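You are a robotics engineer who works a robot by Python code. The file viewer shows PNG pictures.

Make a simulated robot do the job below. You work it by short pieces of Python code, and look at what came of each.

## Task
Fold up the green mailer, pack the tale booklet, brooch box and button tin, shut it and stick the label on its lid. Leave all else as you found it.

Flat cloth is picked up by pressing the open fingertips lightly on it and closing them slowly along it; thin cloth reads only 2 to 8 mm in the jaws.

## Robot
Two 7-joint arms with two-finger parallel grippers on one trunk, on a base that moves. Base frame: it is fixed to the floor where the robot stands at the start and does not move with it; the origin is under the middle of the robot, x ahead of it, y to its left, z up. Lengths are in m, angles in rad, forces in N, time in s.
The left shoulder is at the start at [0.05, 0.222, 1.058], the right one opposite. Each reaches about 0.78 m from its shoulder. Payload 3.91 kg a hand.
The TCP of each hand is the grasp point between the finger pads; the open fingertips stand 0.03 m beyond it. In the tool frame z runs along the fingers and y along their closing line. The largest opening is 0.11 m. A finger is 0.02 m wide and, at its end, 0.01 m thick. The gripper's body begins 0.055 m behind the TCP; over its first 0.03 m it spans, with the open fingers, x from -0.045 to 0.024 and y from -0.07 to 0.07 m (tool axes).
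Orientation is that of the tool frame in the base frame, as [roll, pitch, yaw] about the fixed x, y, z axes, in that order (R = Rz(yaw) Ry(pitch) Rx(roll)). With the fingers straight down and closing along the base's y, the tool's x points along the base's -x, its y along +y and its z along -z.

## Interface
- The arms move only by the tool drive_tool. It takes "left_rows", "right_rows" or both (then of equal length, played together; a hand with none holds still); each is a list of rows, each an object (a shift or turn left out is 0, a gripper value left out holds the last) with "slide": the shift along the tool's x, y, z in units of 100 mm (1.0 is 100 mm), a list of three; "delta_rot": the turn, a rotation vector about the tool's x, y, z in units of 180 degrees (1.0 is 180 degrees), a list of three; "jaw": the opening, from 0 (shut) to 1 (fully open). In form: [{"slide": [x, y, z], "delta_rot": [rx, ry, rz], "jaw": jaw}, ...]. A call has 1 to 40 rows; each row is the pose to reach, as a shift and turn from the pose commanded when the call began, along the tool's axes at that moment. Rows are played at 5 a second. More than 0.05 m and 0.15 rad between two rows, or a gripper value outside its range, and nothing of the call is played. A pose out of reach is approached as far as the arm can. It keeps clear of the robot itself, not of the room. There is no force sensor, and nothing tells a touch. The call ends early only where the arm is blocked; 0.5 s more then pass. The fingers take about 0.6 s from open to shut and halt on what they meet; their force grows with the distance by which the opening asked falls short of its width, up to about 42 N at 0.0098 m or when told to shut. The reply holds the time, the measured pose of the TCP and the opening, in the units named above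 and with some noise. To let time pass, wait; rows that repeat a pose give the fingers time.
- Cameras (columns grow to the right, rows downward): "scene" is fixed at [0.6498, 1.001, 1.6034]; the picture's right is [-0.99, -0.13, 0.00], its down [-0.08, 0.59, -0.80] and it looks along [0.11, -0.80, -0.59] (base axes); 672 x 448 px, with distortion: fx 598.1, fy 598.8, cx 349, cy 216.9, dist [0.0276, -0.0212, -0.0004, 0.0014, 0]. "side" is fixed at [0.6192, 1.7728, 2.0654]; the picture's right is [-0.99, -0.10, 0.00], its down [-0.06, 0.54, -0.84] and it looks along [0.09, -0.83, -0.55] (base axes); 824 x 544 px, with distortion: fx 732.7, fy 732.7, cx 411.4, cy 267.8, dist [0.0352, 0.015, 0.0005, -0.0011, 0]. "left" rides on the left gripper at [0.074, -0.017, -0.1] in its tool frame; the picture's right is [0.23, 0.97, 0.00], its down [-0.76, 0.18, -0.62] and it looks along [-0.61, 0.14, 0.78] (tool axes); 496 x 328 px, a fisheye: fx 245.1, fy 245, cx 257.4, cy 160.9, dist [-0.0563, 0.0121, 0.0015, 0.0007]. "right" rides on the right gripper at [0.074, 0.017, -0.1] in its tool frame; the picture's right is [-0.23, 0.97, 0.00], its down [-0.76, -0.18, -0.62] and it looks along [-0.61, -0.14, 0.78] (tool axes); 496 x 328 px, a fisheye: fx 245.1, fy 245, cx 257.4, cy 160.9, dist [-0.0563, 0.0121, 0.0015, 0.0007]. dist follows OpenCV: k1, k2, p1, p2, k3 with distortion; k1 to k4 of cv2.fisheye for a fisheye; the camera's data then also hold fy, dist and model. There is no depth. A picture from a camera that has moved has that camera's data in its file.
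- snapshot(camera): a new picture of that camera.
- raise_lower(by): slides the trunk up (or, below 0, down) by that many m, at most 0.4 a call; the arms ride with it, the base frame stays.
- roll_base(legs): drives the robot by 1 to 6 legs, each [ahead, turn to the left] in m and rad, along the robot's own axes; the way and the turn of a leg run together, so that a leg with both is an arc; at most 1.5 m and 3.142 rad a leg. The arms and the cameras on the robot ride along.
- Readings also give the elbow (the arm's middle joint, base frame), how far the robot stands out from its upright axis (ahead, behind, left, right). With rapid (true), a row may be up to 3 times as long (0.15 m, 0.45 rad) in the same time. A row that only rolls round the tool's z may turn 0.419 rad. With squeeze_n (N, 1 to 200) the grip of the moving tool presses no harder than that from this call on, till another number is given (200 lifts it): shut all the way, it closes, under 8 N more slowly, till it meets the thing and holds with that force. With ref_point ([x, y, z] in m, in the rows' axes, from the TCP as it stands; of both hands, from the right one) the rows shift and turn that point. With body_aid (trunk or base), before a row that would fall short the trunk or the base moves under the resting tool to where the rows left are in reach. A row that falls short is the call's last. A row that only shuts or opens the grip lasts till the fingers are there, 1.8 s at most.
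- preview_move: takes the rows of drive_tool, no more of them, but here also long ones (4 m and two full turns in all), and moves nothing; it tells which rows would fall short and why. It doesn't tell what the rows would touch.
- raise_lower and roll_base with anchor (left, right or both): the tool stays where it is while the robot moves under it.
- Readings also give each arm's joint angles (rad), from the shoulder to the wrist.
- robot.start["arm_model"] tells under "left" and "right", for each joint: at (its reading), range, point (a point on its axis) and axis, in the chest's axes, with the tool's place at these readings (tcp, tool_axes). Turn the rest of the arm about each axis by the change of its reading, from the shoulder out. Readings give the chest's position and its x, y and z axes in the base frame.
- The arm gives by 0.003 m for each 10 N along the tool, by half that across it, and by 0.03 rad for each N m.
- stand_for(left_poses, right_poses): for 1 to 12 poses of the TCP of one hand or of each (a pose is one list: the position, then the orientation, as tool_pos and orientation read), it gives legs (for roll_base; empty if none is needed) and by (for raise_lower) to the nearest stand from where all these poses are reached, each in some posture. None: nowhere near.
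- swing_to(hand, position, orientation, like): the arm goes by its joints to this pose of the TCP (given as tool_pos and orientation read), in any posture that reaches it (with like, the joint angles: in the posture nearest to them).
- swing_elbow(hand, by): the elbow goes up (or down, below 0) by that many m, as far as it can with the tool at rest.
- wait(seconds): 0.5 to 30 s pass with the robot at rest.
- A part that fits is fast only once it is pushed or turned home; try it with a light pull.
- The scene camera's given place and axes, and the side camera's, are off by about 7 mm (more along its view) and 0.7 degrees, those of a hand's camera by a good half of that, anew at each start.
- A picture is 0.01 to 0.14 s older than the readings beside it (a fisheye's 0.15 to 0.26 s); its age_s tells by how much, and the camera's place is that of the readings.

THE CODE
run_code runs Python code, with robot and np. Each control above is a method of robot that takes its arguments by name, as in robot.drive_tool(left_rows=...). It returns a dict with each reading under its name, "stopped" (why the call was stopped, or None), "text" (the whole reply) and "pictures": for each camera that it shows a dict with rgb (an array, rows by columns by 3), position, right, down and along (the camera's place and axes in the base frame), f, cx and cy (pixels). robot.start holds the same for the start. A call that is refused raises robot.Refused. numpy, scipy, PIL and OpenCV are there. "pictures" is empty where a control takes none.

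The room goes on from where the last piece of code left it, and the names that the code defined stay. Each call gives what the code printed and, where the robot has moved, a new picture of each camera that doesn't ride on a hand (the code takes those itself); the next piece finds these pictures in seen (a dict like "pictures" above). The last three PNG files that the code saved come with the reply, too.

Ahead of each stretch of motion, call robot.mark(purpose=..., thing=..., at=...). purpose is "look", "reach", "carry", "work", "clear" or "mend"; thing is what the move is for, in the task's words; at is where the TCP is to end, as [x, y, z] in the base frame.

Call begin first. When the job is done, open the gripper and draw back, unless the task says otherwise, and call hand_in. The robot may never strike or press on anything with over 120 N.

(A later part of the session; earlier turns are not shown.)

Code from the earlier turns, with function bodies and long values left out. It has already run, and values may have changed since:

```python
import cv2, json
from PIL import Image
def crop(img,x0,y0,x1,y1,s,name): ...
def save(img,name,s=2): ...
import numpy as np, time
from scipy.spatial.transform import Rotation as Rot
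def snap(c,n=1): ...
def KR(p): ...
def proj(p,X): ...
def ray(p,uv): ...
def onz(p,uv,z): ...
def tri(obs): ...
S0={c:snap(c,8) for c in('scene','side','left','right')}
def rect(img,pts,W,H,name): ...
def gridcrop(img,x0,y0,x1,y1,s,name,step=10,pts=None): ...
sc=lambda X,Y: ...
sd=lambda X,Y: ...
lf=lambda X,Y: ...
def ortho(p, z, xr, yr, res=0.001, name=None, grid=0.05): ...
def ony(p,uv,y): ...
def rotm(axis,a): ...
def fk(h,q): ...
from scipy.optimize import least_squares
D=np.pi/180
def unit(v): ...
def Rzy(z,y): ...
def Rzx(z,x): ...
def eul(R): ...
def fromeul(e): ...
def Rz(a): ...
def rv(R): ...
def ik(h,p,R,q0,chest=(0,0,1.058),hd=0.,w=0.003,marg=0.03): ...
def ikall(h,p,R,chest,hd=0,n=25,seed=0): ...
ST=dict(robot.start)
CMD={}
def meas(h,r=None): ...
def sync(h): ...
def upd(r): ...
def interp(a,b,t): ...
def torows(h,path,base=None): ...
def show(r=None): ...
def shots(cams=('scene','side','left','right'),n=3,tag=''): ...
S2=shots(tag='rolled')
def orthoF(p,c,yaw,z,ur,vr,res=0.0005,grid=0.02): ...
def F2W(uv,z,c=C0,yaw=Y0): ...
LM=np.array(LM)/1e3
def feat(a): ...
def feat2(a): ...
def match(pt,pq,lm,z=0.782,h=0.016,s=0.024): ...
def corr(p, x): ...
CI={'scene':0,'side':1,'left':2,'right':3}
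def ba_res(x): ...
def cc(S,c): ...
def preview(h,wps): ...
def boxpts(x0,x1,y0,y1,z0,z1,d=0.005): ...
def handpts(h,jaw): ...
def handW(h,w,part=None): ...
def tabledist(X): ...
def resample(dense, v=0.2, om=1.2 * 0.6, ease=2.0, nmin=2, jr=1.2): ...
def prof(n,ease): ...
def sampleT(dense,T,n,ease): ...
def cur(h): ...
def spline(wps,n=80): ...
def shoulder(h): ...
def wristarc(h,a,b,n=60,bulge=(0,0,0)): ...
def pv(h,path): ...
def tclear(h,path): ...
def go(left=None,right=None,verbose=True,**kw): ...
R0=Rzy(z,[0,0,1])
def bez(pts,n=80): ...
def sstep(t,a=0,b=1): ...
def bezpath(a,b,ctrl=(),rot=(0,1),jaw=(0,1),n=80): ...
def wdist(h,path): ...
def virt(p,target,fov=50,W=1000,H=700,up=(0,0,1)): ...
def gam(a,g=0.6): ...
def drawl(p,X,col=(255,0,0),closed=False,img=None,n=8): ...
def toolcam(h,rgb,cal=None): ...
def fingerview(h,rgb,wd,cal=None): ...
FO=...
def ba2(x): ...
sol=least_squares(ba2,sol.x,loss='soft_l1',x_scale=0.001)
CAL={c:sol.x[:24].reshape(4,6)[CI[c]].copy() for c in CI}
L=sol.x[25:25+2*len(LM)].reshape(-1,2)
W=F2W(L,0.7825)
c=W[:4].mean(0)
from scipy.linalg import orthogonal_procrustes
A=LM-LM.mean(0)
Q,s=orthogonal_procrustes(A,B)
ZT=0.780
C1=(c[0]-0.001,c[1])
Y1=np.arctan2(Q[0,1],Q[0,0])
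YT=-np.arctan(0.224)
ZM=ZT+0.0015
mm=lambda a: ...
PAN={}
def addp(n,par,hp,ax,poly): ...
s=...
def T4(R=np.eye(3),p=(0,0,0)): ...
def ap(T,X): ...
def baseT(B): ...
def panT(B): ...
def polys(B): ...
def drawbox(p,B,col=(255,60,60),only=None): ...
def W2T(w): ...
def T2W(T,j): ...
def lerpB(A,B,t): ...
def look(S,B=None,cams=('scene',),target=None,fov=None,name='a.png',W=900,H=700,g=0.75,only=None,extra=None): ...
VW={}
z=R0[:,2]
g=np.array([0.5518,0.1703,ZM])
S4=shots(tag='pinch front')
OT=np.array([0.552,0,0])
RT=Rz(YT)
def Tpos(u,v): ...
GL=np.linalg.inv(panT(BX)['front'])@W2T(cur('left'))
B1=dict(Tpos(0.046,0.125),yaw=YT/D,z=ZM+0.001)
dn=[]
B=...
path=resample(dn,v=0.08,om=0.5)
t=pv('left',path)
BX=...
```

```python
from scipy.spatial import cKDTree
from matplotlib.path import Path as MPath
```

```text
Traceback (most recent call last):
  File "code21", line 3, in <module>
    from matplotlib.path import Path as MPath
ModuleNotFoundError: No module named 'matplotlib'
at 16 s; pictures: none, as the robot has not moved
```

```python
from scipy.spatial import cKDTree
def pdist(Xl,poly):
    P2=poly[:,:2]; q=Xl[:,:2]; d=np.full(len(q),1e9); ins=np.zeros(len(q),bool)
    for a,b in zip(P2,np.roll(P2,-1,0)):
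        e=b-a; t=np.clip((q-a)@e/(e@e),0,1); d=np.minimum(d,np.linalg.norm(q-a-t[:,None]*e,axis=1))
        if abs(e[1])>1e-12: ins^=((a[1]>q[:,1])!=(b[1]>q[:,1]))&(q[:,0]<a[0]+(q[:,1]-a[1])*e[0]/e[1])
    d[ins]=0; return np.hypot(d,np.maximum(np.abs(Xl[:,2])-0.0015,0))
def boxclear(X,B,skip=()):
    T=panT(B); return {n:pdist(ap(np.linalg.inv(T[n]),X),PAN[n][3]).min() for n in PAN if n not in skip}
pS=cc(S0,'scene'); pR=cc(S2,'right')
trayc=tri([(pS,(456.5,181)),(pR,(382,49))]); print(trayc)
def traydist(X):
    Xt=(X-OT)@RT; lo=np.array([0.02,-0.50,0.7]); hi=np.array([0.43,-0.19,0.848]); return np.linalg.norm(np.maximum(np.maximum(lo-Xt,Xt-hi),0),axis=1)
def report(h,path,Bs,skipf=(),skipb=(),other=None,every=1):
    if isinstance(Bs,dict): Bs=[Bs]*len(path)
    for i in sorted(set(list(range(0,len(path),every))+[len(path)-1])):
        w=path[i]; F=handW(h,w,('f1','f2')); Bd=handW(h,w,('body',)); cf=boxclear(F,Bs[i],skipf); cb=boxclear(Bd,Bs[i],skipb); A=np.vstack([F,Bd])
        kf=min(cf,key=cf.get); kb=min(cb,key=cb.get); s='%2d fing %s %d body %s %d table %d tray %d wr %.2f'%(i,kf,cf[kf]*1e3,kb,cb[kb]*1e3,tabledist(A).min()*1e3,traydist(A).min()*1e3,wdist(h,[w])[0])
        if other is not None:
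            o='left' if h=='right' else 'right'; wo=other[min(i,len(other)-1)]; s+=' hand %d'%(cKDTree(handW(o,wo)[::2]).query(A[::2])[0].min()*1e3)
        print(s)
def tiltB(B0,th):
    # pitch about the table edge
    B=dict(B0); c=np.array([B0['x'],B0['y'],ZM]); l=RT.T@(c-OT)-np.array([0,0,ZT]); l2=rotm([0,-1,0],th*D)@l; c=OT+RT@(l2+np.array([0,0,ZT]))
    B.update(x=c[0],y=c[1],z=c[2],pitch=th); return B
def earG(gam_,tip=(0.110,-0.143)):
    g=gam_*D; d=np.array([np.sin(g),-np.cos(g),0]); return T4(Rzx(-d,[np.cos(g),np.sin(g),0]),np.r_[tip,0]+0.03*d)
B0=dict(BX,z=ZM); GR=earG(32)
Bs=[dict(tiltB(B0,24*(1-sstep(t,0,.6))),front=90+24*(1-sstep(t,0,.6)),back=-5+120*t,ebR=18*(1-sstep(t,0,.6))) for t in np.linspace(0,1,7)]
Bs+=[dict(B0,back=90,ebR=e) for e in(0,30,60,90,115)]
pr=[T2W(panT(B)['ebR']@GR,0.03) for B in Bs]; pl=[T2W(panT(B)['front']@GL,0.0) for B in Bs]
report('right',pr,Bs,skipf=('ebR',),other=pl)
report('left',pl[:1],Bs[:1],skipf=('front','efL'))
preR=(pr[0][0]-0.065*pr[0][1][:,2],pr[0][1],0.45); print(preR[0],eul(preR[1]))
pv('right',[preR]+pr);
```

```text
(array([ 0.56048411, -0.18638713,  0.84016587]), [array([-3.3, -1.1]), array([ 0.2, -5.4])])
 0 fing back 24 body duR 22 table 38 tray 9 wr 0.49 hand 242
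 1 fing back 24 body duR 21 table 36 tray 9 wr 0.47 hand 242
 2 fing back 25 body duR 20 table 15 tray 0 wr 0.48 hand 250
 3 fing back 25 body duR 20 table 4 tray 1 wr 0.48 hand 256
 4 fing back 25 body duR 20 table 24 tray 5 wr 0.44 hand 252
 5 fing outR 24 body duR 20 table 27 tray 10 wr 0.39 hand 248
 6 fing outR 18 body inR 7 table 10 tray 3 wr 0.37 hand 243
 7 fing back 25 body duR 20 table 29 tray 15 wr 0.40 hand 249
 8 fing back 24 body efR 21 table 29 tray 12 wr 0.33 hand 237
 9 fing back 23 body efR 0 table 29 tray 65 wr 0.33 hand 184
10 fing back 23 body front 0 table 29 tray 132 wr 0.39 hand 121
11 fing back 16 body front 0 table 29 tray 180 wr 0.46 hand 44
 0 fing base 28 body efL 42 table 31 tray 395 wr 0.34
[ 0.70678335 -0.13010797  0.89074002] [-2.00802835 -0.12156414  0.31218557]
preview: right hand would fall short: row 1, 2, 3, 4, 5, 6, 7, 8, 9, 10, 11, 12, 13 (row 1: joint 1, 2, 5 at its end (1 is at the shoulder); short by 0.131 m and 1.152 rad; another posture of the arm reaches the last pose; with body_aid the robot looks for a place from which the rows are in reach)
at 16 s; pictures: scene, side
```

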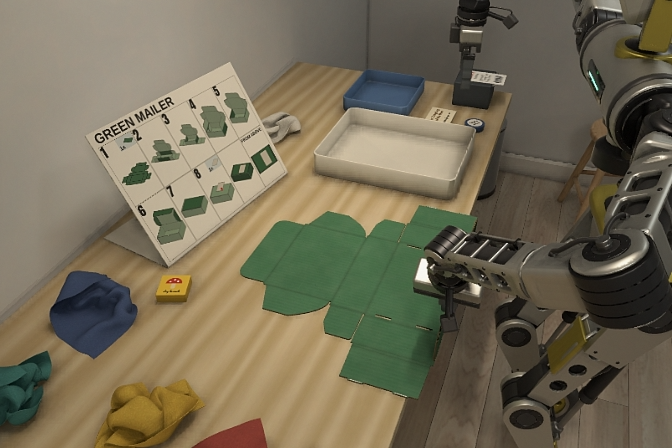

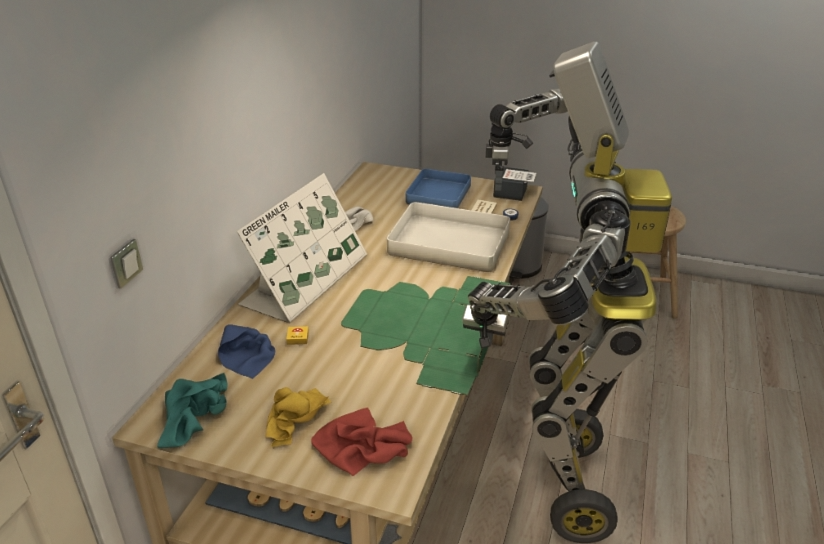

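```python
for zz in(0.83,0.84,0.85,0.86):
    a=(onz(pS,[(325,155.5),(445,178.3)],zz)-OT)@RT; b=(onz(pR,[(382,65),(362,160)],zz)-OT)@RT; print(zz,a[:,:2].round(3).tolist(),b[:,:2].round(3).tolist())
def track(h,path,q0,chest=None,hd=None):
    chest=ST['chest position'] if chest is None else chest; hd=np.arctan2(ST['chest axes'][0][1],ST['chest axes'][0][0]) if hd is None else hd
    q=np.array(q0); Q=[];E=[]
    for w in path: q,e=ik(h,w[0],w[1],q,chest,hd); Q.append(q); E.append(e)
    return np.array(Q),np.array(E)
GR=earG(42,(0.108,-0.145))
B0s=dict(B0,**Tpos(0.046,0.145))
def seqB(t): 
    th=25*(1-sstep(t,0.1,.8)); return dict(tiltB(B0s,th),front=90+th,back=-5+118*t,ebR=20*(1-sstep(t,0.3,.8)))
Bs=[seqB(t) for t in np.linspace(0,1,9)]
pr=[T2W(panT(B)['ebR']@GR,0.03) for B in Bs]; pl=[T2W(panT(B)['front']@GL,0.0) for B in Bs]
report('right',pr,Bs,skipf=('ebR',),other=pl)
preR=(pr[0][0]-0.06*pr[0][1][:,2],pr[0][1],0.45)
np.set_printoptions(linewidth=200,suppress=True)
for q in ikall('right',preR[0],preR[1],ST['chest position'],n=14):
    Q,E=track('right',[preR]+pr,q); print(q.round(2),Q[-1].round(2),E.max().round(4),'elbow',(fk('right',q)[2][3]+ST['chest position']).round(2))
```

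```text
0.83 [[0.375, -0.195], [0.071, -0.196]] [[0.083, -0.169], [0.256, -0.165]]
0.84 [[0.369, -0.18], [0.069, -0.18]] [[0.08, -0.175], [0.248, -0.171]]
0.85 [[0.362, -0.165], [0.066, -0.165]] [[0.078, -0.181], [0.24, -0.177]]
0.86 [[0.356, -0.149], [0.064, -0.15]] [[0.076, -0.186], [0.232, -0.182]]
 0 fing back 25 body duR 3 table 50 tray 37 wr 0.52 hand 240
 1 fing back 25 body duR 3 table 65 tray 55 wr 0.47 hand 235
 2 fing back 25 body duR 3 table 67 tray 62 wr 0.44 hand 234
 3 fing outR 25 body duR 2 table 58 tray 58 wr 0.42 hand 236
 4 fing outR 25 body duR 1 table 44 tray 48 wr 0.42 hand 242
 5 fing outR 24 body duR 0 table 32 tray 42 wr 0.42 hand 248
 6 fing outR 25 body duR 1 table 27 tray 48 wr 0.41 hand 251
 7 fing outR 23 body duR 1 table 26 tray 45 wr 0.38 hand 249
 8 fing outR 18 body duR 1 table 21 tray 35 wr 0.35 hand 244
[ 1.47  0.5  -2.15  1.06 -0.13  1.26 -0.55] [ 1.61  0.49 -2.54  1.99 -0.59 -0.53 -1.49] 0.0001 elbow [ 0.57 -0.35  1.14]
[ 1.61 -0.25  2.54  1.06  1.47  1.77 -1.17] [ 1.5  -0.37  2.54  1.49  2.08  1.55 -2.97] 0.1093 elbow [ 0.59 -0.16  1.17]
[ 1.51 -0.36  2.24  1.06 -1.41 -1.93  1.97] [ 1.47 -0.37  2.54  1.62 -0.94 -1.66 -0.14] 0.0992 elbow [ 0.58 -0.13  1.15]
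[ 0.99  0.54 -1.14  1.06 -0.96  1.49 -0.18] [ 0.48  0.76 -1.12  1.99 -2.47  0.61 -0.42] 0.0001 elbow [ 0.53 -0.36  1.04]
[ 0.76  0.36 -0.56  1.06 -1.43  1.75 -0.08] [ 0.15  0.56 -0.69  1.99 -2.38  0.83 -0.81] 0.0 elbow [ 0.51 -0.32  0.99]
[ 1.6  -0.27  2.48  1.06  1.52  1.8  -1.17] [ 1.5  -0.37  2.54  1.49  2.08  1.55 -2.97] 0.1093 elbow [ 0.59 -0.15  1.17]
[ 1.04  0.55 -1.26  1.06 -0.87  1.45 -0.21] [ 0.54  0.78 -1.2   1.99 -2.49  0.57 -0.35] 0.0001 elbow [ 0.53 -0.36  1.05]
[ 1.05  0.56 -1.28  1.06 -0.85  1.44 -0.22] [ 0.55  0.79 -1.21  1.99 -2.5   0.57 -0.33] 0.0001 elbow [ 0.53 -0.36  1.05]
[ 1.1   0.57 -1.39  1.06 -0.77  1.41 -0.25] [ 0.6   0.8  -1.27  1.99 -2.53  0.55 -0.28] 0.0001 elbow [ 0.54 -0.37  1.06]
[ 0.78  0.38 -0.61  1.06 -1.39  1.73 -0.08] [ 0.18  0.58 -0.73  1.99 -2.38  0.81 -0.77] 0.0 elbow [ 0.51 -0.32  0.99]
at 16 s; pictures: none, as the robot has not moved
```

```python
def camT(h):
    p=toolcam(h,None,np.zeros(6)); return T4(np.c_[p['right'],p['down'],p['along']],p['position'])
def handboxes(h,jaw):
    w=jaw*0.055; I=np.eye(4); bx=[]
    for s in(1,-1):
        bx+=[('f',I,(-.01,.01,*sorted((s*w,s*(w+.01))),.002,.03)),('f',I,(-.01,.01,*sorted((s*w,s*(w+.015))),-.045,.002)),('f',I,(-.012,.012,*sorted((s*w,s*(w+.016))),-.057,-.045))]
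    bx+=[('b',I,(-.024,.024,-.058,.058,-.108,-.057)),('b',I,(-.045,-.024,-.025,.025,-.115,-.07)),('b',I,(-.03,.03,-.03,.03,-.15,-.108)),('b',I,(-.04,.04,-.04,.04,-.23,-.15)),('b',camT(h),(-.013,.013,-.013,.013,-.027,0.001))]
    cy=-0.017 if h=='left' else 0.017
    bx+=[('b',I,(.03,.08,cy-.012,cy+.012,-.145,-.118))]
    return bx
def drawhand(v,h,w,col=(255,255,0)):
    for _,T,(x0,x1,y0,y1,z0,z1) in handboxes(h,w[2]):
        M=W2T(w)@T
        for zz in(z0,z1): drawl(v,ap(M,[(x0,y0,zz),(x1,y0,zz),(x1,y1,zz),(x0,y1,zz)]),col,True,n=2)
        for xx in(x0,x1):
            for yy in(y0,y1): drawl(v,ap(M,[(xx,yy,z0),(xx,yy,z1)]),col,n=2)
w4=S4['cmd']['left']+(0.03,); wr=S4['cmd']['right']+(1.,)
look(S4,None,target=w4[0]-0.09*w4[1][:,2],fov=17,W=800,H=600,extra=lambda v:drawhand(v,'left',w4)); a=VW['scene']['rgb']
look(S4,None,target=wr[0]-0.05*wr[1][:,2],fov=9,W=500,H=600,extra=lambda v:drawhand(v,'right',wr))
Image.fromarray(np.hstack([a,VW['scene']['rgb']])).save('a.png')
```

```text
at 16 s; pictures: a.png
```

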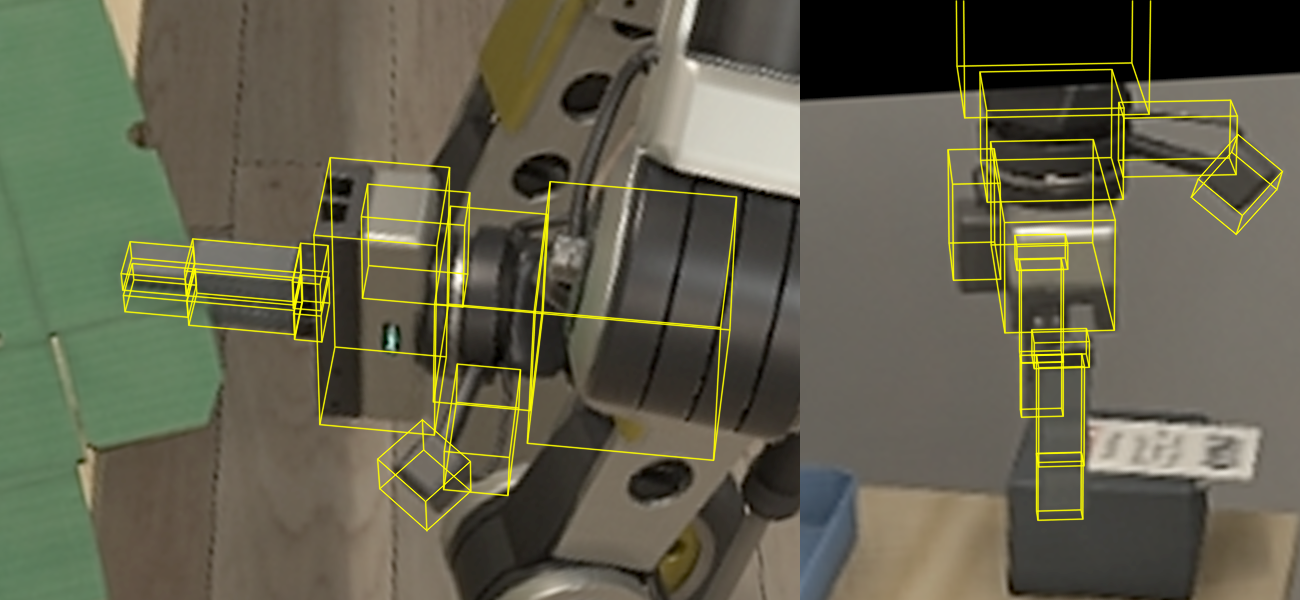

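```python
_hb=handboxes
def handboxes(h,jaw):
    bx=_hb(h,jaw); bx[7]=('b',np.eye(4),(-.045,-.024,-.028,.028,-.11,-.058)); bx[6]=('b',np.eye(4),(-.024,.024,-.06,.06,-.108,-.056)); return bx
_hc={}
def handpts(h,jaw):
    k=(h,round(jaw,2))
    if k not in _hc:
        bx=handboxes(h,k[1]); P_=[ap(T,boxpts(*b,0.0035 if t=='f' else 0.006)) for t,T,b in bx]
        _hc[k]=dict(f1=np.vstack(P_[:3]),f2=np.vstack(P_[3:6]),body=np.vstack(P_[6:]))
    return _hc[k]
def traydist(X):
    Xt=(X-OT)@RT; lo=np.array([0.03,-0.47,0.7]); hi=np.array([0.41,-0.172,0.845]); return np.linalg.norm(np.maximum(np.maximum(lo-Xt,Xt-hi),0),axis=1)
GR=earG(40,(0.108,-0.145))
pr=[T2W(panT(B)['ebR']@GR,0.03) for B in Bs]
report('right',pr,Bs,skipf=('ebR',),other=pl,every=2)
preR=(pr[0][0]-0.055*pr[0][1][:,2]+[0,0,0.0],pr[0][1],0.5)
def jpath(h,qa,qb,ja,jb,n=60,chest=None):
    c=np.array(ST['chest position']); Rc=np.array(ST['chest axes']).T; out=[]
    for t in np.linspace(0,1,n):
        p,R,_,_=fk(h,np.array(qa)*(1-t)+np.array(qb)*t); out.append((c+Rc@p,Rot.from_matrix(Rc@R).as_matrix(),ja+(jb-ja)*t))
    return out
def fixends(dn,a,b):
    n=len(dn); da=a[0]-dn[0][0]; db=b[0]-dn[-1][0]; ra=rv(a[1]@dn[0][1].T); rb=rv(b[1]@dn[-1][1].T)
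    return [(w[0]+da*(1-t)+db*t,Rot.from_rotvec(ra*(1-t)+rb*t).as_matrix()@w[1],w[2]) for w,t in zip(dn,np.linspace(0,1,n))]
qR=np.array(ST['right_joint angles'])
sols=ikall('right',preR[0],preR[1],ST['chest position'],n=40)
for q in sorted(sols,key=lambda q:np.linalg.norm(q-qR))[:5]: print(q.round(2),np.linalg.norm(q-qR).round(2))
print('angle',np.linalg.norm(rv(preR[1]@CMD['right'][1].T))/D, preR[0])
for name,dn in(('bez',bezpath(cur('right'),preR,[(0.65,-0.25,1.05)])),('wr',wristarc('right',cur('right'),preR))):
    path=resample(dn); print(name,len(path),[int(traydist(handW('right',w)).min()*1e3) for w in path]); Q,E=track('right',path,qR); print(Q[-1].round(2),E.max()); pv('right',path)
```

```text
0 fing back 25 body duR 19 table 59 tray 43 wr 0.51 hand 261
 2 fing outR 25 body duR 19 table 67 tray 67 wr 0.43 hand 253
 4 fing outR 24 body duR 16 table 44 tray 53 wr 0.42 hand 256
 6 fing outR 24 body duR 16 table 27 tray 42 wr 0.41 hand 254
 8 fing outR 18 body duR 16 table 21 tray 31 wr 0.36 hand 245
[ 0.97  0.57 -1.16  1.12  2.2  -1.42  2.97] 3.21
[ 0.97  0.57 -1.16  1.12  2.2  -1.42  2.97] 3.21
[ 1.13  0.61 -1.47  1.12  2.43 -1.32  2.88] 3.34
[ 1.31  0.59 -1.82  1.12 -0.42  1.24 -0.4 ] 4.6
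[ 1.09  0.6  -1.39  1.12 -0.76  1.34 -0.24] 4.6
angle 157.3086441163791 [ 0.71469722 -0.09713882  0.89376174]
bez 22 [171, 169, 167, 163, 158, 152, 146, 139, 131, 123, 114, 105, 95, 86, 79, 75, 75, 67, 54, 44, 39, 37]
[-1.12  2.52  0.63  1.75  2.83 -0.67  2.89] 0.11015841902727885
preview: right hand would fall short: row 14, 15, 16, 17, 18, 19, 20, 21, 22 (row 14: joint 1, 2, 5 at its end (1 is at the shoulder); short by 0.011 m and 0.07 rad; another posture of the arm reaches the last pose; with body_aid the robot looks for a place from which the rows are in reach)
wr 22 [169, 164, 157, 150, 142, 135, 127, 120, 112, 104, 96, 88, 80, 71, 63, 55, 54, 58, 48, 40, 38, 37]
[-1.12  2.52  0.63  1.75  2.83 -0.67  2.89] 0.11015841911365248
preview: right hand would fall short: row 16, 17, 18, 19, 20, 21, 22 (row 16: joint 1, 5 at its end (1 is at the shoulder); short by 0.025 m and 0.14 rad; another posture of the arm reaches the last pose; with body_aid the robot looks for a place from which the rows are in reach)
at 16 s; pictures: scene, side
```

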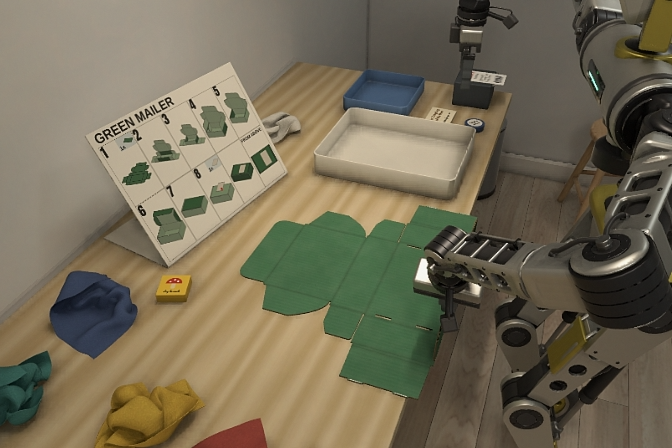

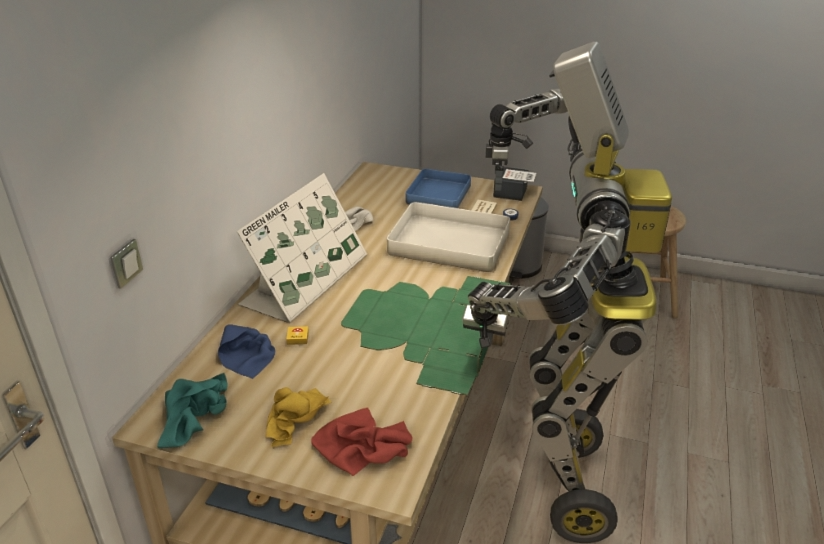

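```python
def armpts(h,q):
    c=np.array(ST['chest position']); Rc=np.array(ST['chest axes']).T; _,_,pts,_=fk(h,q); return pts@Rc.T+c
hi=(preR[0]+np.array([-0.01,-0.03,0.07]),preR[1],1.0)
for q0 in([1.1,0.6,-1.4,1.12,-0.76,1.34,-0.24],[1.13,0.61,-1.47,1.12,2.43,-1.32,2.88]):
    q,e=ik('right',hi[0],hi[1],np.array(q0),ST['chest position']); dn=jpath('right',qR,q,1,1,12)
    print(q.round(2),round(e,4)); print(np.array([w[0] for w in dn]).round(2).tolist()); print([int(traydist(handW('right',w)).min()*1e3) for w in dn])
    Q,E=track('right',[preR]+pr,q); print(Q.round(2),E.max())
    dn=fixends(jpath('right',qR,q,1,1,60),cur('right'),hi); path=resample(dn,v=0.25); print(len(path)); pv('right',path+[preR]+pr)
```

```text
[ 1.19  0.76 -1.37  1.31 -0.72  1.38 -0.12] 0.0
[[0.55, -0.35, 1.05], [0.63, -0.37, 1.04], [0.7, -0.39, 1.05], [0.75, -0.4, 1.07], [0.79, -0.39, 1.09], [0.82, -0.37, 1.11], [0.83, -0.33, 1.12], [0.83, -0.27, 1.11], [0.81, -0.21, 1.09], [0.78, -0.16, 1.06], [0.74, -0.13, 1.01], [0.7, -0.13, 0.96]]
[172, 163, 174, 194, 184, 171, 165, 165, 167, 142, 110, 74]
[[ 1.09  0.6  -1.4   1.12 -0.76  1.34 -0.24]
 [ 1.04  0.54 -1.43  1.17 -0.79  1.22 -0.22]
 [ 1.07  0.66 -1.45  1.45 -0.97  1.   -0.19]
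 [ 1.09  0.72 -1.49  1.62 -1.15  0.83 -0.15]
 [ 1.08  0.75 -1.53  1.71 -1.3   0.71 -0.15]
 [ 1.02  0.76 -1.51  1.7  -1.32  0.66 -0.35]
 [ 0.96  0.76 -1.47  1.67 -1.31  0.64 -0.61]
 [ 0.95  0.77 -1.5   1.72 -1.43  0.55 -0.72]
 [ 0.83  0.81 -1.43  1.87 -1.94  0.47 -0.48]
 [ 0.58  0.8  -1.25  1.97 -2.47  0.5  -0.35]] 0.0001318531110357574
30
preview: every row is in reach
[ 1.28  0.77 -1.52  1.31  2.52 -1.34  2.97] 0.0
[[0.55, -0.35, 1.05], [0.56, -0.35, 1.03], [0.57, -0.34, 1.02], [0.58, -0.32, 1.01], [0.6, -0.31, 0.99], [0.61, -0.28, 0.99], [0.63, -0.26, 0.98], [0.64, -0.23, 0.97], [0.66, -0.2, 0.97], [0.67, -0.18, 0.97], [0.69, -0.15, 0.96], [0.7, -0.13, 0.96]]
[172, 148, 128, 114, 109, 110, 94, 77, 65, 65, 66, 74]
[[ 1.17  0.61 -1.54  1.12  2.49 -1.3   2.85]
 [ 1.12  0.54 -1.56  1.17  2.47 -1.17  2.87]
 [ 1.16  0.66 -1.59  1.45  2.29 -0.94  2.89]
 [ 1.2   0.72 -1.64  1.62  2.11 -0.75  2.94]
 [ 1.21  0.75 -1.69  1.71  1.96 -0.62  2.94]
 [ 1.14  0.76 -1.66  1.7   1.94 -0.57  2.74]
 [ 1.07  0.76 -1.62  1.67  1.94 -0.56  2.49]
 [ 1.06  0.77 -1.64  1.72  1.81 -0.47  2.39]
 [ 0.91  0.82 -1.53  1.87  1.19 -0.42  2.7 ]
 [ 0.63  0.81 -1.31  1.97  0.63 -0.48  2.86]] 0.00018078208081449671
24
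preview: every row is in reach
at 16 s; pictures: scene, side
```

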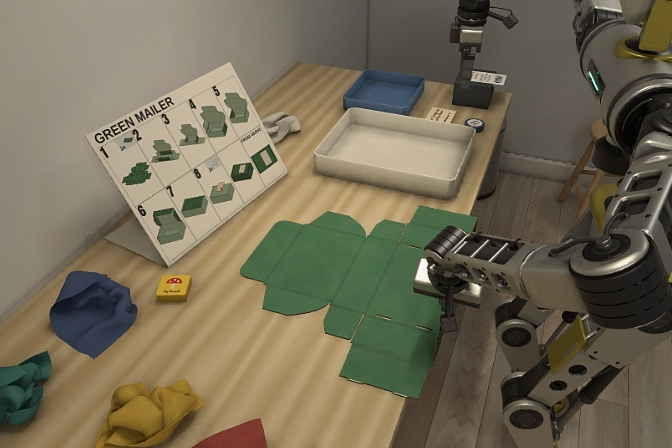

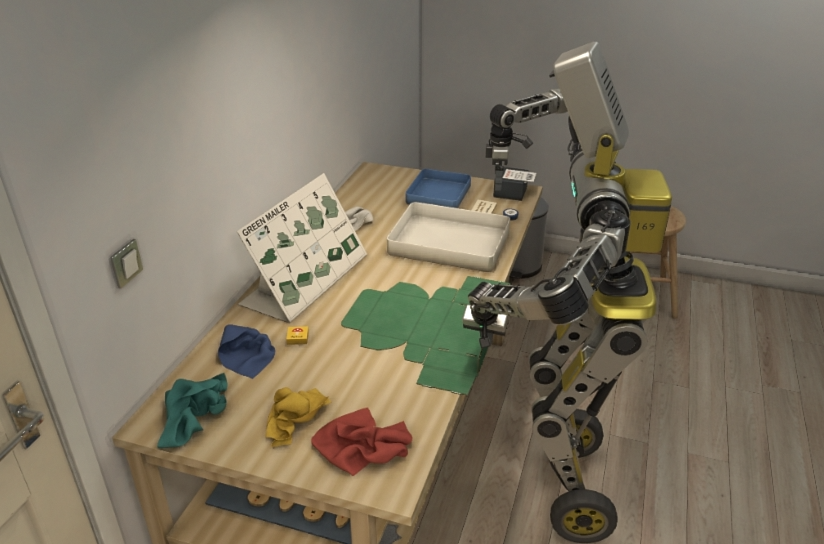

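```python
preR=(pr[0][0]-0.075*pr[0][1][:,2]+[0,0,0.005],pr[0][1],0.6)
q,e=ik('right',preR[0],preR[1],np.array([1.1,0.6,-1.4,1.12,-0.76,1.34,-0.24]),ST['chest position'])
pathR=resample(fixends(jpath('right',qR,q,1,0.6,60),cur('right'),preR),v=0.25); n=len(pathR)
BL=[]
for i in range(n):
    t=(i+1)/n; B=lerpB(BX,B0s,sstep(t,0.1,0.45)); th=25*sstep(t,0.4,1); B=tiltB(B,th); B['front']=90+th; BL.append(B)
pathL=[T2W(panT(B)['front']@GL,0.0) for B in BL]
report('right',pathR,BL,other=pathL,every=4); print(tclear('left',pathL).min())
t=robot.preview_move(left_rows=torows('left',pathL),right_rows=torows('right',pathR))['text']; print(t)
if t.startswith('every') and min(traydist(handW('right',w)).min() for w in pathR)>0.025:
    robot.mark(purpose='work',thing='green mailer back wall',at=preR[0].tolist())
    go(left=pathL,right=pathR,squeeze_n=25); BX=BL[-1]; S6=shots(tag='tilted')
    look(S6,BX,target=np.array([0.72,0.1,0.83]),fov=36,W=1100)
    look(S6,BX,('right',),target=np.array([0.72,0.0,0.84]),fov=100,name='b.png')
```

```text
0 fing inR 272 body inR 350 table 234 tray 169 wr 0.29 hand 504
 4 fing inR 289 body inR 343 table 224 tray 159 wr 0.33 hand 545
 8 fing inR 352 body inR 349 table 238 tray 173 wr 0.38 hand 600
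12 fing duR 347 body inR 345 table 199 tray 134 wr 0.42 hand 596
16 fing duR 276 body duR 296 table 183 tray 118 wr 0.45 hand 542
20 fing duR 167 body duR 203 table 179 tray 114 wr 0.47 hand 449
24 fing duR 62 body duR 125 table 146 tray 84 wr 0.50 hand 369
28 fing duR 38 body duR 90 table 88 tray 49 wr 0.52 hand 314
30 fing ebR 39 body duR 82 table 75 tray 41 wr 0.52 hand 309
31
every row is in reach
left [0.5783 0.2424 0.841 ] err mm [-1.8 -1.9  3.2] deg [-0.  -0.1 -0.3] grip 0.0028 q [ 1.48  1.22 -2.06  2.01  1.71 -0.86 -1.18]
right [ 0.7216 -0.1149  0.9083] err mm [ 0.  -1.5  0.2] deg [-0.  -0.2 -0.2] grip 0.067 q [ 1.34  0.62 -1.83  1.11 -0.41  1.28 -0.4 ]
t 23.5 base [0.2582, 0.0018, -0.005] chest [0.252, 0.0003, 1.1785] stopped None
at 23 s; pictures: scene, side, a.png, b.png
```

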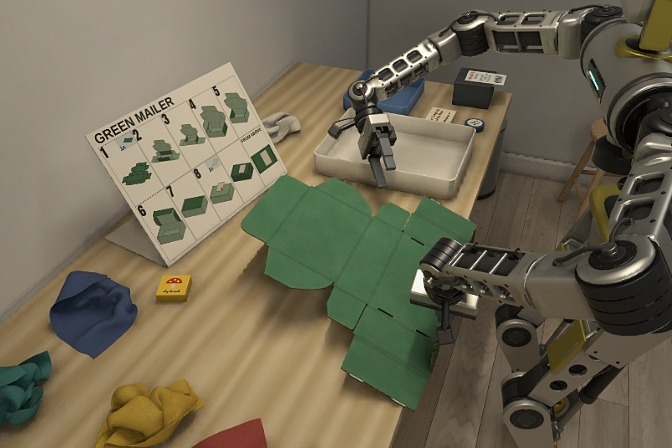

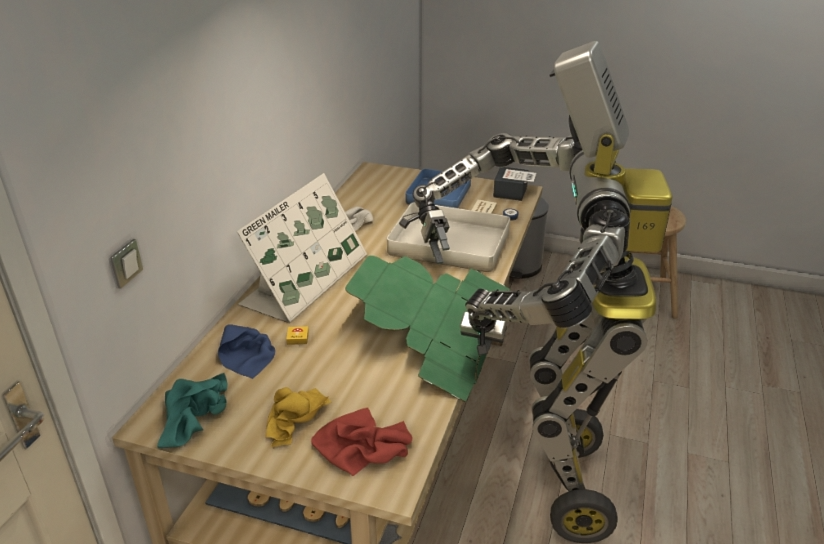

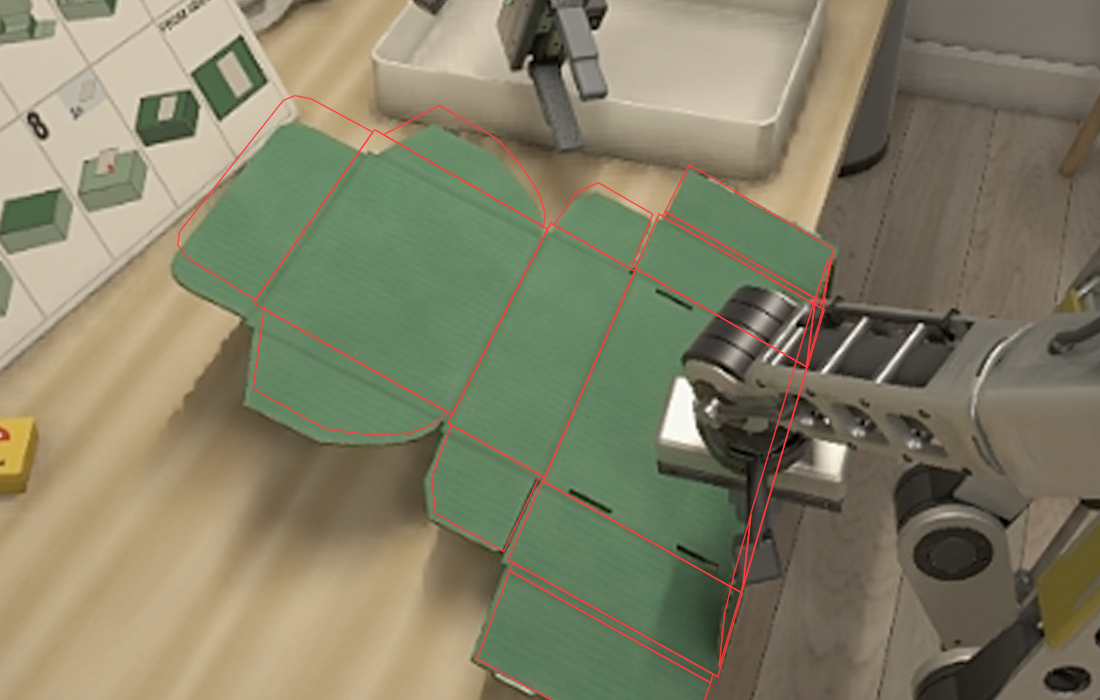

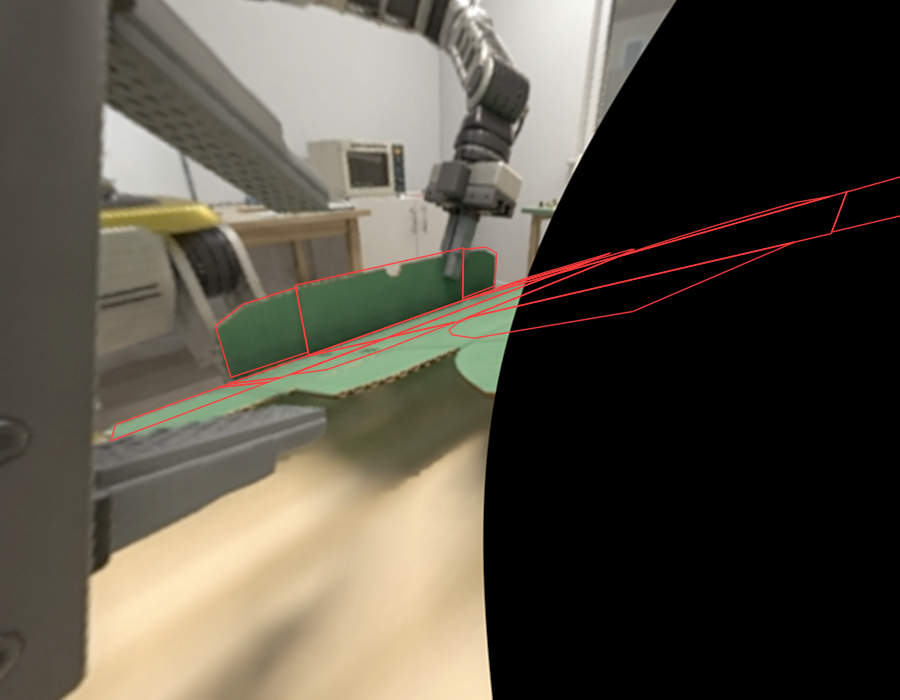

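```python
from scipy.optimize import minimize
def greenmask(a):
    a=cv2.GaussianBlur(a.astype(np.float32),(0,0),0.5)+2; return np.clip(((a[...,1]-a[...,0])/(a[...,1]+a[...,0])+0.04)/0.17,0,1)
def robotmask(S,c):
    p=cc(S,c); m=np.zeros(p['rgb'].shape[:2],np.uint8); st=S['st']
    for h in('left','right'):
        w=S['cmd'][h]+(st[h+'_grip_width']/0.11,)
        for t,T,b in handboxes(h,w[2]):
            if c==h and t=='b' and b[5]!=-0.056: continue
            X=ap(W2T(w)@T,boxpts(*b,0.01)); X=X[(X-p['position'])@p['along']>0.005]
            if len(X)>3: cv2.fillConvexPoly(m,cv2.convexHull(np.int32(np.clip(proj(p,X),-3000,3000))),1)
        if c!=h:
            pts=fk(h,st[h+'_joint angles'])[2]@np.array(st['chest axes'])+st['chest position']
            for a,b in((1,3),(3,5)):
                for X in np.linspace(pts[a],pts[b],15):
                    d=(X-p['position']); 
                    if d@p['along']>0.05: cv2.circle(m,tuple(np.int32(proj(p,X)[0]).tolist()),int(p['f']*0.06/np.linalg.norm(d)),1,-1)
    m=cv2.dilate(m,np.ones((5,5),np.uint8))
    if p['model']=='fisheye':
        Y,X=np.indices(m.shape); m[np.hypot(X-p['cx'],Y-p['cy'])>245]=1; m[Y>(235 if 1 else 0)]=1
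    return m
_dp={n:np.vstack([np.linspace(a,b,4,endpoint=False) for a,b in zip(PAN[n][3],np.roll(PAN[n][3],-1,0))]) for n in PAN}
def render(p,T,ss=3):
    H,W=p['rgb'].shape[:2]; m=np.zeros((H*ss,W*ss),np.uint8)
    for n in PAN:
        for dz in(-.0012,.0012):
            X=ap(T[n],_dp[n]+[0,0,dz])
            if p['model']!='fisheye' or ((X-p['position'])@p['along']/np.linalg.norm(X-p['position'],axis=1)).min()>-0.5:
                cv2.fillPoly(m,[np.int32(np.clip((proj(p,X)+.5)*ss-.5,-9000,9000)*8)],255,cv2.LINE_8,3)
    return cv2.GaussianBlur(cv2.resize(m,(W,H),interpolation=cv2.INTER_AREA).astype(np.float32)/255,(0,0),0.8)
def fitB(S,B,keys,cams=('scene','side'),pts=(),iters=8,prior=1.0):
    ps={c:cc(S,c) for c in cams}; G={c:greenmask(ps[c]['rgb']) for c in cams}; M={}
    for c in cams:
        r=render(ps[c],panT(B)); M[c]=(cv2.dilate((r>0.1).astype(np.uint8),np.ones((41,41),np.uint8))>0)&(robotmask(S,c)==0)
    st=np.array([0.001 if k in'xyz' else (0.3 if k in('yaw','pitch','roll') else 1.0) for k in keys]); x0=np.array([B.get(k,ZM if k=='z' else 0) for k in keys],float); x=x0.copy()
    def res(x,sg):
        Bb=dict(B,**dict(zip(keys,x))); T=panT(Bb); o=[]
        for c in cams: o.append(cv2.GaussianBlur((render(ps[c],T)-G[c])*M[c],(0,0),sg)[M[c]]*np.sqrt(sg))
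        for p,uv,n,loc in pts: o.append((proj(p,ap(T[n],np.r_[mm(loc),0][:3]))[0]-uv)*3*cc(S,'scene')['f']/p['f'])
        o.append((x-x0)/st*0.05*prior); return np.concatenate(o)
    for it in range(iters):
        sg=[4,3,2,1.5,1,1,.7,.7][min(it,7)]; r0=res(x,sg)
        J=np.array([(res(x+e*st,sg)-res(x-e*st,sg))/2 for e in np.eye(len(x))]).T
        dx=np.linalg.solve(J.T@J+0.003*np.eye(len(x)),-J.T@r0); x=x+np.clip(dx,-10,10)*st
    sd_=np.sqrt(np.diag(np.linalg.inv(J.T@J+1e-6*np.eye(len(x)))))*st*0.7
    print({k:(round(float(v),4 if k in'xyz' else 1),round(float(s),4 if k in'xyz' else 1)) for k,v,s in zip(keys,x,sd_)})
    return dict(B,**dict(zip(keys,x)))
t0=time.time()
BF=fitB(S6,dict(BX,back=-3),['x','y','z','yaw','pitch','back','lid','tuck','ebR','ebL','efR','front'],('scene','side','right'))
print(time.time()-t0,{k:round(float(v),4) for k,v in BX.items()})
look(S6,BF,('scene','right'),target=np.array([0.70,0.02,0.84]),W=750,H=600)
```

```text
{'x': (0.6246, 0.0001), 'y': (0.1298, 0.0002), 'z': (0.7977, 0.0002), 'yaw': (-12.9, 0.0), 'pitch': (24.1, 0.1), 'back': (-5.6, 0.2), 'lid': (2.8, 0.3), 'tuck': (-5.5, 0.9), 'ebR': (-0.4, 0.3), 'ebL': (0.7, 0.6), 'efR': (2.0, 0.8), 'front': (116.3, 0.8)}
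4.950237989425659 {'x': 0.6238, 'y': 0.1325, 'yaw': -12.6258, 'z': 0.8008, 'front': 115.0, 'pitch': 25.0}
at 23 s; pictures: a.png
```

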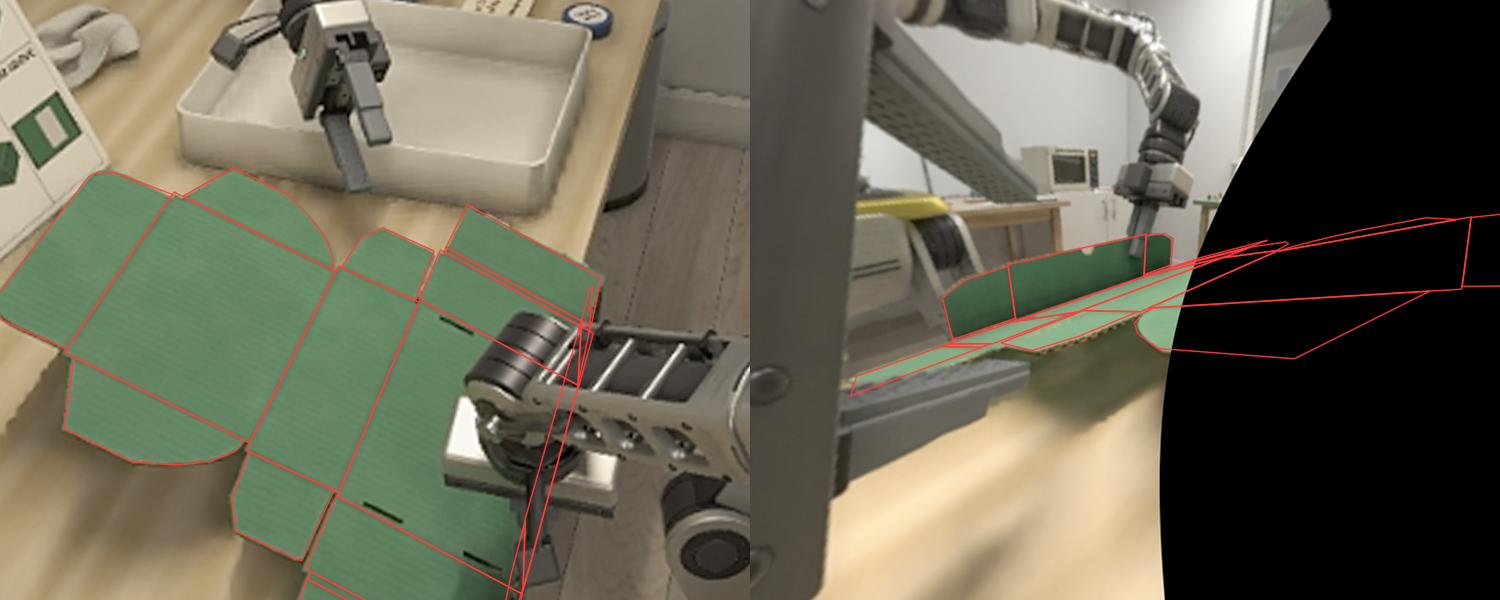

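```python
BG=dict(BF,ebR=10,back=-4.5,lid=0,tuck=0)
gR=T2W(panT(BG)['ebR']@GR,0.3); n_=panT(BG)['back'][:3,2]
a=(gR[0]-0.045*gR[1][:,2]-0.008*n_,gR[1],0.45)
path=resample(spline([cur('right'),a,(gR[0]-0.002*n_,gR[1],0.25)]),v=0.08,ease=1.5)+[(gR[0],gR[1],0.0),(gR[0],gR[1],0.0)]
report('right',path,BF)
```

```text
0 fing ebR 36 body duR 83 table 71 tray 37 wr 0.52
 1 fing ebR 28 body duR 75 table 59 tray 24 wr 0.53
 2 fing ebR 22 body duR 65 table 48 tray 11 wr 0.54
 3 fing ebR 18 body duR 55 table 39 tray 3 wr 0.55
 4 fing ebR 14 body duR 42 table 37 tray 14 wr 0.55
 5 fing ebR 9 body duR 29 table 34 tray 17 wr 0.54
 6 fing ebR 3 body duR 19 table 32 tray 16 wr 0.54
 7 fing ebR 0 body duR 15 table 32 tray 16 wr 0.54
 8 fing ebR 0 body duR 15 table 34 tray 17 wr 0.54
 9 fing ebR 0 body duR 15 table 34 tray 17 wr 0.54
at 23 s; pictures: none, as the robot has not moved
```

```python
BG=dict(BF,ebR=21,back=-3.5,lid=0,tuck=0)
gR=T2W(panT(BG)['ebR']@GR,0.3); n_=panT(BG)['back'][:3,2]
a=(gR[0]-0.04*gR[1][:,2]-0.007*n_,gR[1],0.65)
path=resample(spline([cur('right'),a,(gR[0]-0.001*n_,gR[1],0.62)]),v=0.08,ease=1.5)
report('right',path,BF)
ok=min(traydist(handW('right',w)).min() for w in path)>0.012 and min(min(boxclear(handW('right',w),BF).values()) for w in path)>0.003
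if ok:
    robot.mark(purpose='reach',thing='green mailer back wall',at=gR[0].tolist())
    go(right=path+[(gR[0],gR[1],j) for j in(0.4,0.2,0.08,0.0,0.0)],squeeze_n=20); S7=shots(tag='ear pinched')
    look(S7,BG,('scene','right'),target=np.array([0.70,0.02,0.84]),W=750,H=600)
```

```text
0 fing ebR 34 body duR 82 table 71 tray 39 wr 0.52
 1 fing ebR 23 body duR 70 table 59 tray 34 wr 0.52
 2 fing ebR 15 body duR 57 table 48 tray 31 wr 0.52
 3 fing ebR 12 body duR 44 table 40 tray 30 wr 0.52
 4 fing ebR 11 body duR 32 table 35 tray 31 wr 0.51
 5 fing ebR 7 body duR 23 table 31 tray 37 wr 0.51
 6 fing ebR 6 body duR 20 table 30 tray 40 wr 0.51
left [0.5794 0.2424 0.8406] err mm [-0.7 -1.9  2.8] deg [ 0.2  0.1 -0.4] grip 0.0028 q [ 1.48  1.22 -2.07  2.    1.71 -0.86 -1.18]
right [ 0.6943 -0.0543  0.8659] err mm [-1.4  0.7  0.6] deg [0.1 0.  0.1] grip 0.0022 q [ 1.28  0.53 -1.86  1.19 -0.42  1.08 -0.39]
t 30.0 base [0.2582, 0.0018, -0.005] chest [0.252, 0.0006, 1.1793] stopped None
at 30 s; pictures: scene, side, a.png
```

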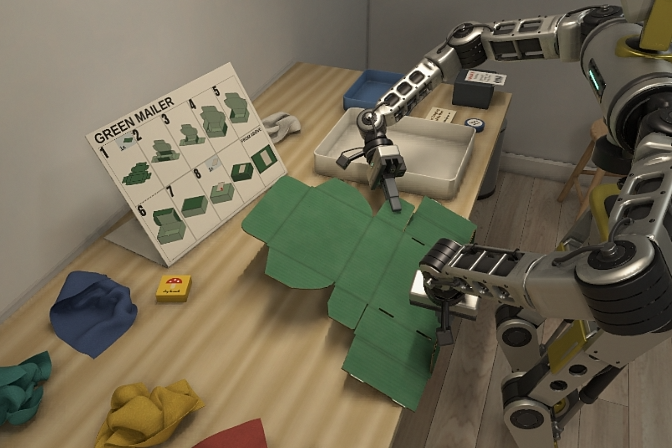

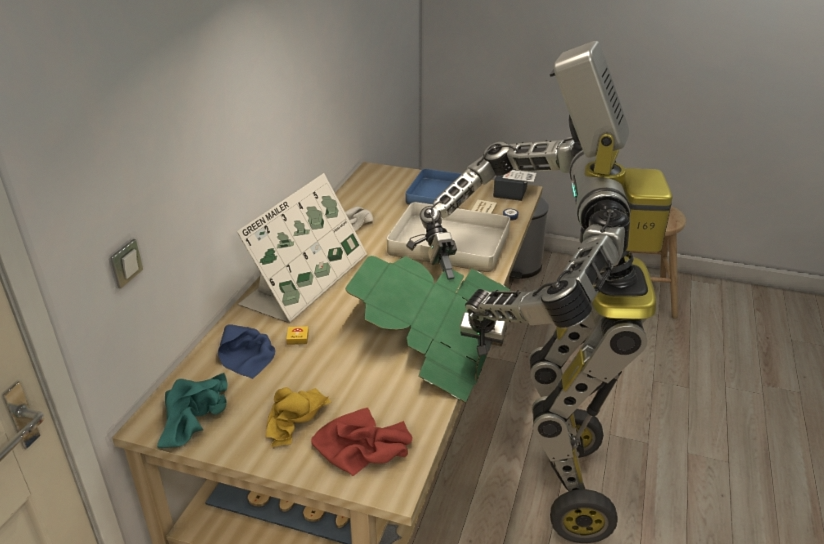

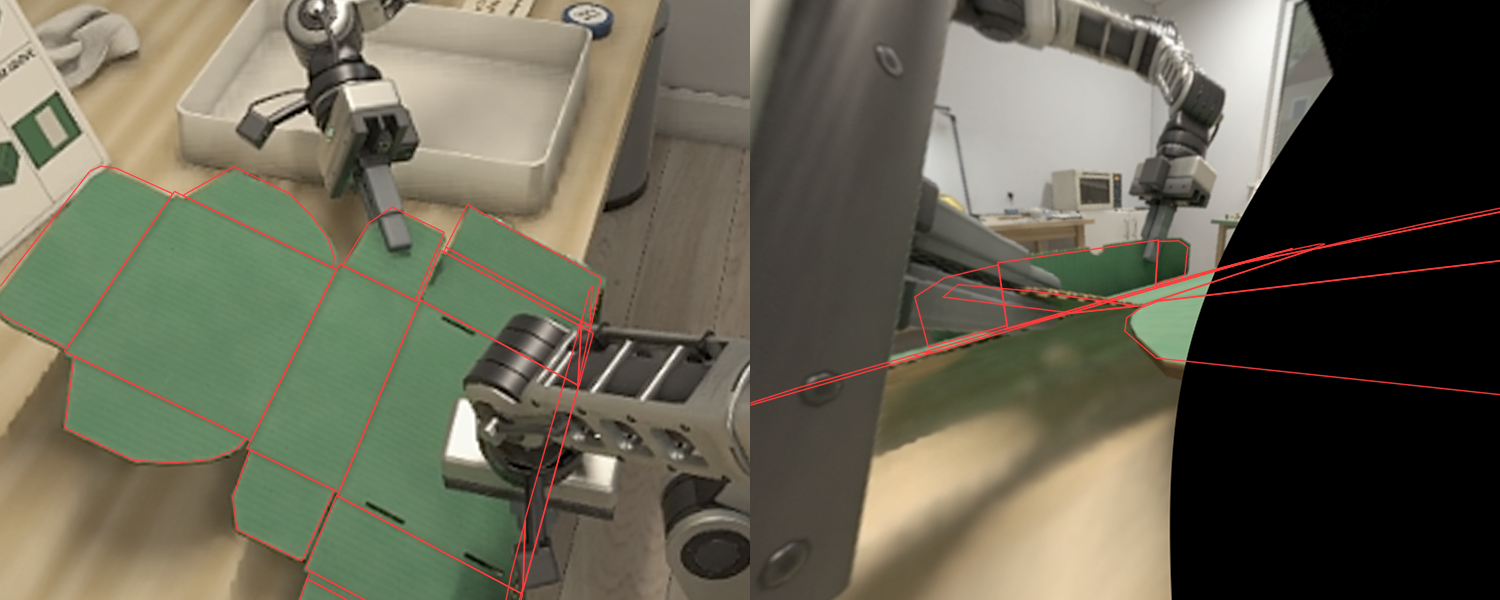

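```python
def seqL(t): th=25*(1-sstep(t,0.08,.85)); return dict(tiltB(B0s,th),front=90+th)
def seqR(t):
    B=seqL(t); f=1-sstep(t,0.08,.85)
    for k in('x','y','z','yaw','pitch'): B[k]+=(BG[k]-seqL(0)[k])*f
    B['y']-=0.001*(1-f)
    B.update(back=-3.5+93.5*t,ebR=21*(1-sstep(t,0.3,.95))); return B
ts=prof(24,2.5); Bs=[seqR(t) for t in ts]
pathR=[T2W(panT(B)['ebR']@GR,0.0) for B in Bs]; pathL=[T2W(panT(seqL(t))['front']@GL,0.0) for t in ts]
report('right',pathR,Bs,skipf=('ebR',),other=pathL,every=4)
t=robot.preview_move(left_rows=torows('left',pathL),right_rows=torows('right',pathR))['text']; print(t)
if t.startswith('every') and min(traydist(handW('right',w)).min() for w in pathR)>0.015:
    robot.mark(purpose='work',thing='green mailer back wall',at=pathR[-1][0].tolist())
    go(left=pathL,right=pathR); BX=Bs[-1]; S8=shots(tag='back up')
    look(S8,BX,('scene','left'),target=np.array([0.65,0.1,0.86]),W=750,H=650)
```

```text
0 fing back 25 body duR 19 table 59 tray 41 wr 0.51 hand 265
 4 fing back 25 body duR 19 table 65 tray 55 wr 0.46 hand 260
 8 fing outR 25 body duR 19 table 56 tray 57 wr 0.44 hand 261
12 fing outR 24 body duR 17 table 39 tray 47 wr 0.44 hand 262
16 fing outR 24 body duR 15 table 26 tray 36 wr 0.44 hand 261
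20 fing outR 24 body duR 16 table 26 tray 40 wr 0.42 hand 257
23 fing outR 24 body duR 16 table 27 tray 43 wr 0.40 hand 254
every row is in reach
left [0.5772 0.243  0.8507] err mm [-0.9 -1.8  0.9] deg [ 0.   0.1 -0.1] grip 0.0028 q [ 1.5   1.24 -2.05  2.03  1.71 -0.89 -1.17]
right [ 0.6635 -0.0502  0.8361] err mm [-0.6 -0.5  1.3] deg [ 0.   0.3 -0.3] grip 0.0024 q [ 1.36  0.72 -2.08  1.78 -1.18  0.16 -0.81]
t 35.1 base [0.2582, 0.0017, -0.005] chest [0.2522, 0.0003, 1.1798] stopped None
at 35 s; pictures: scene, side, a.png
```

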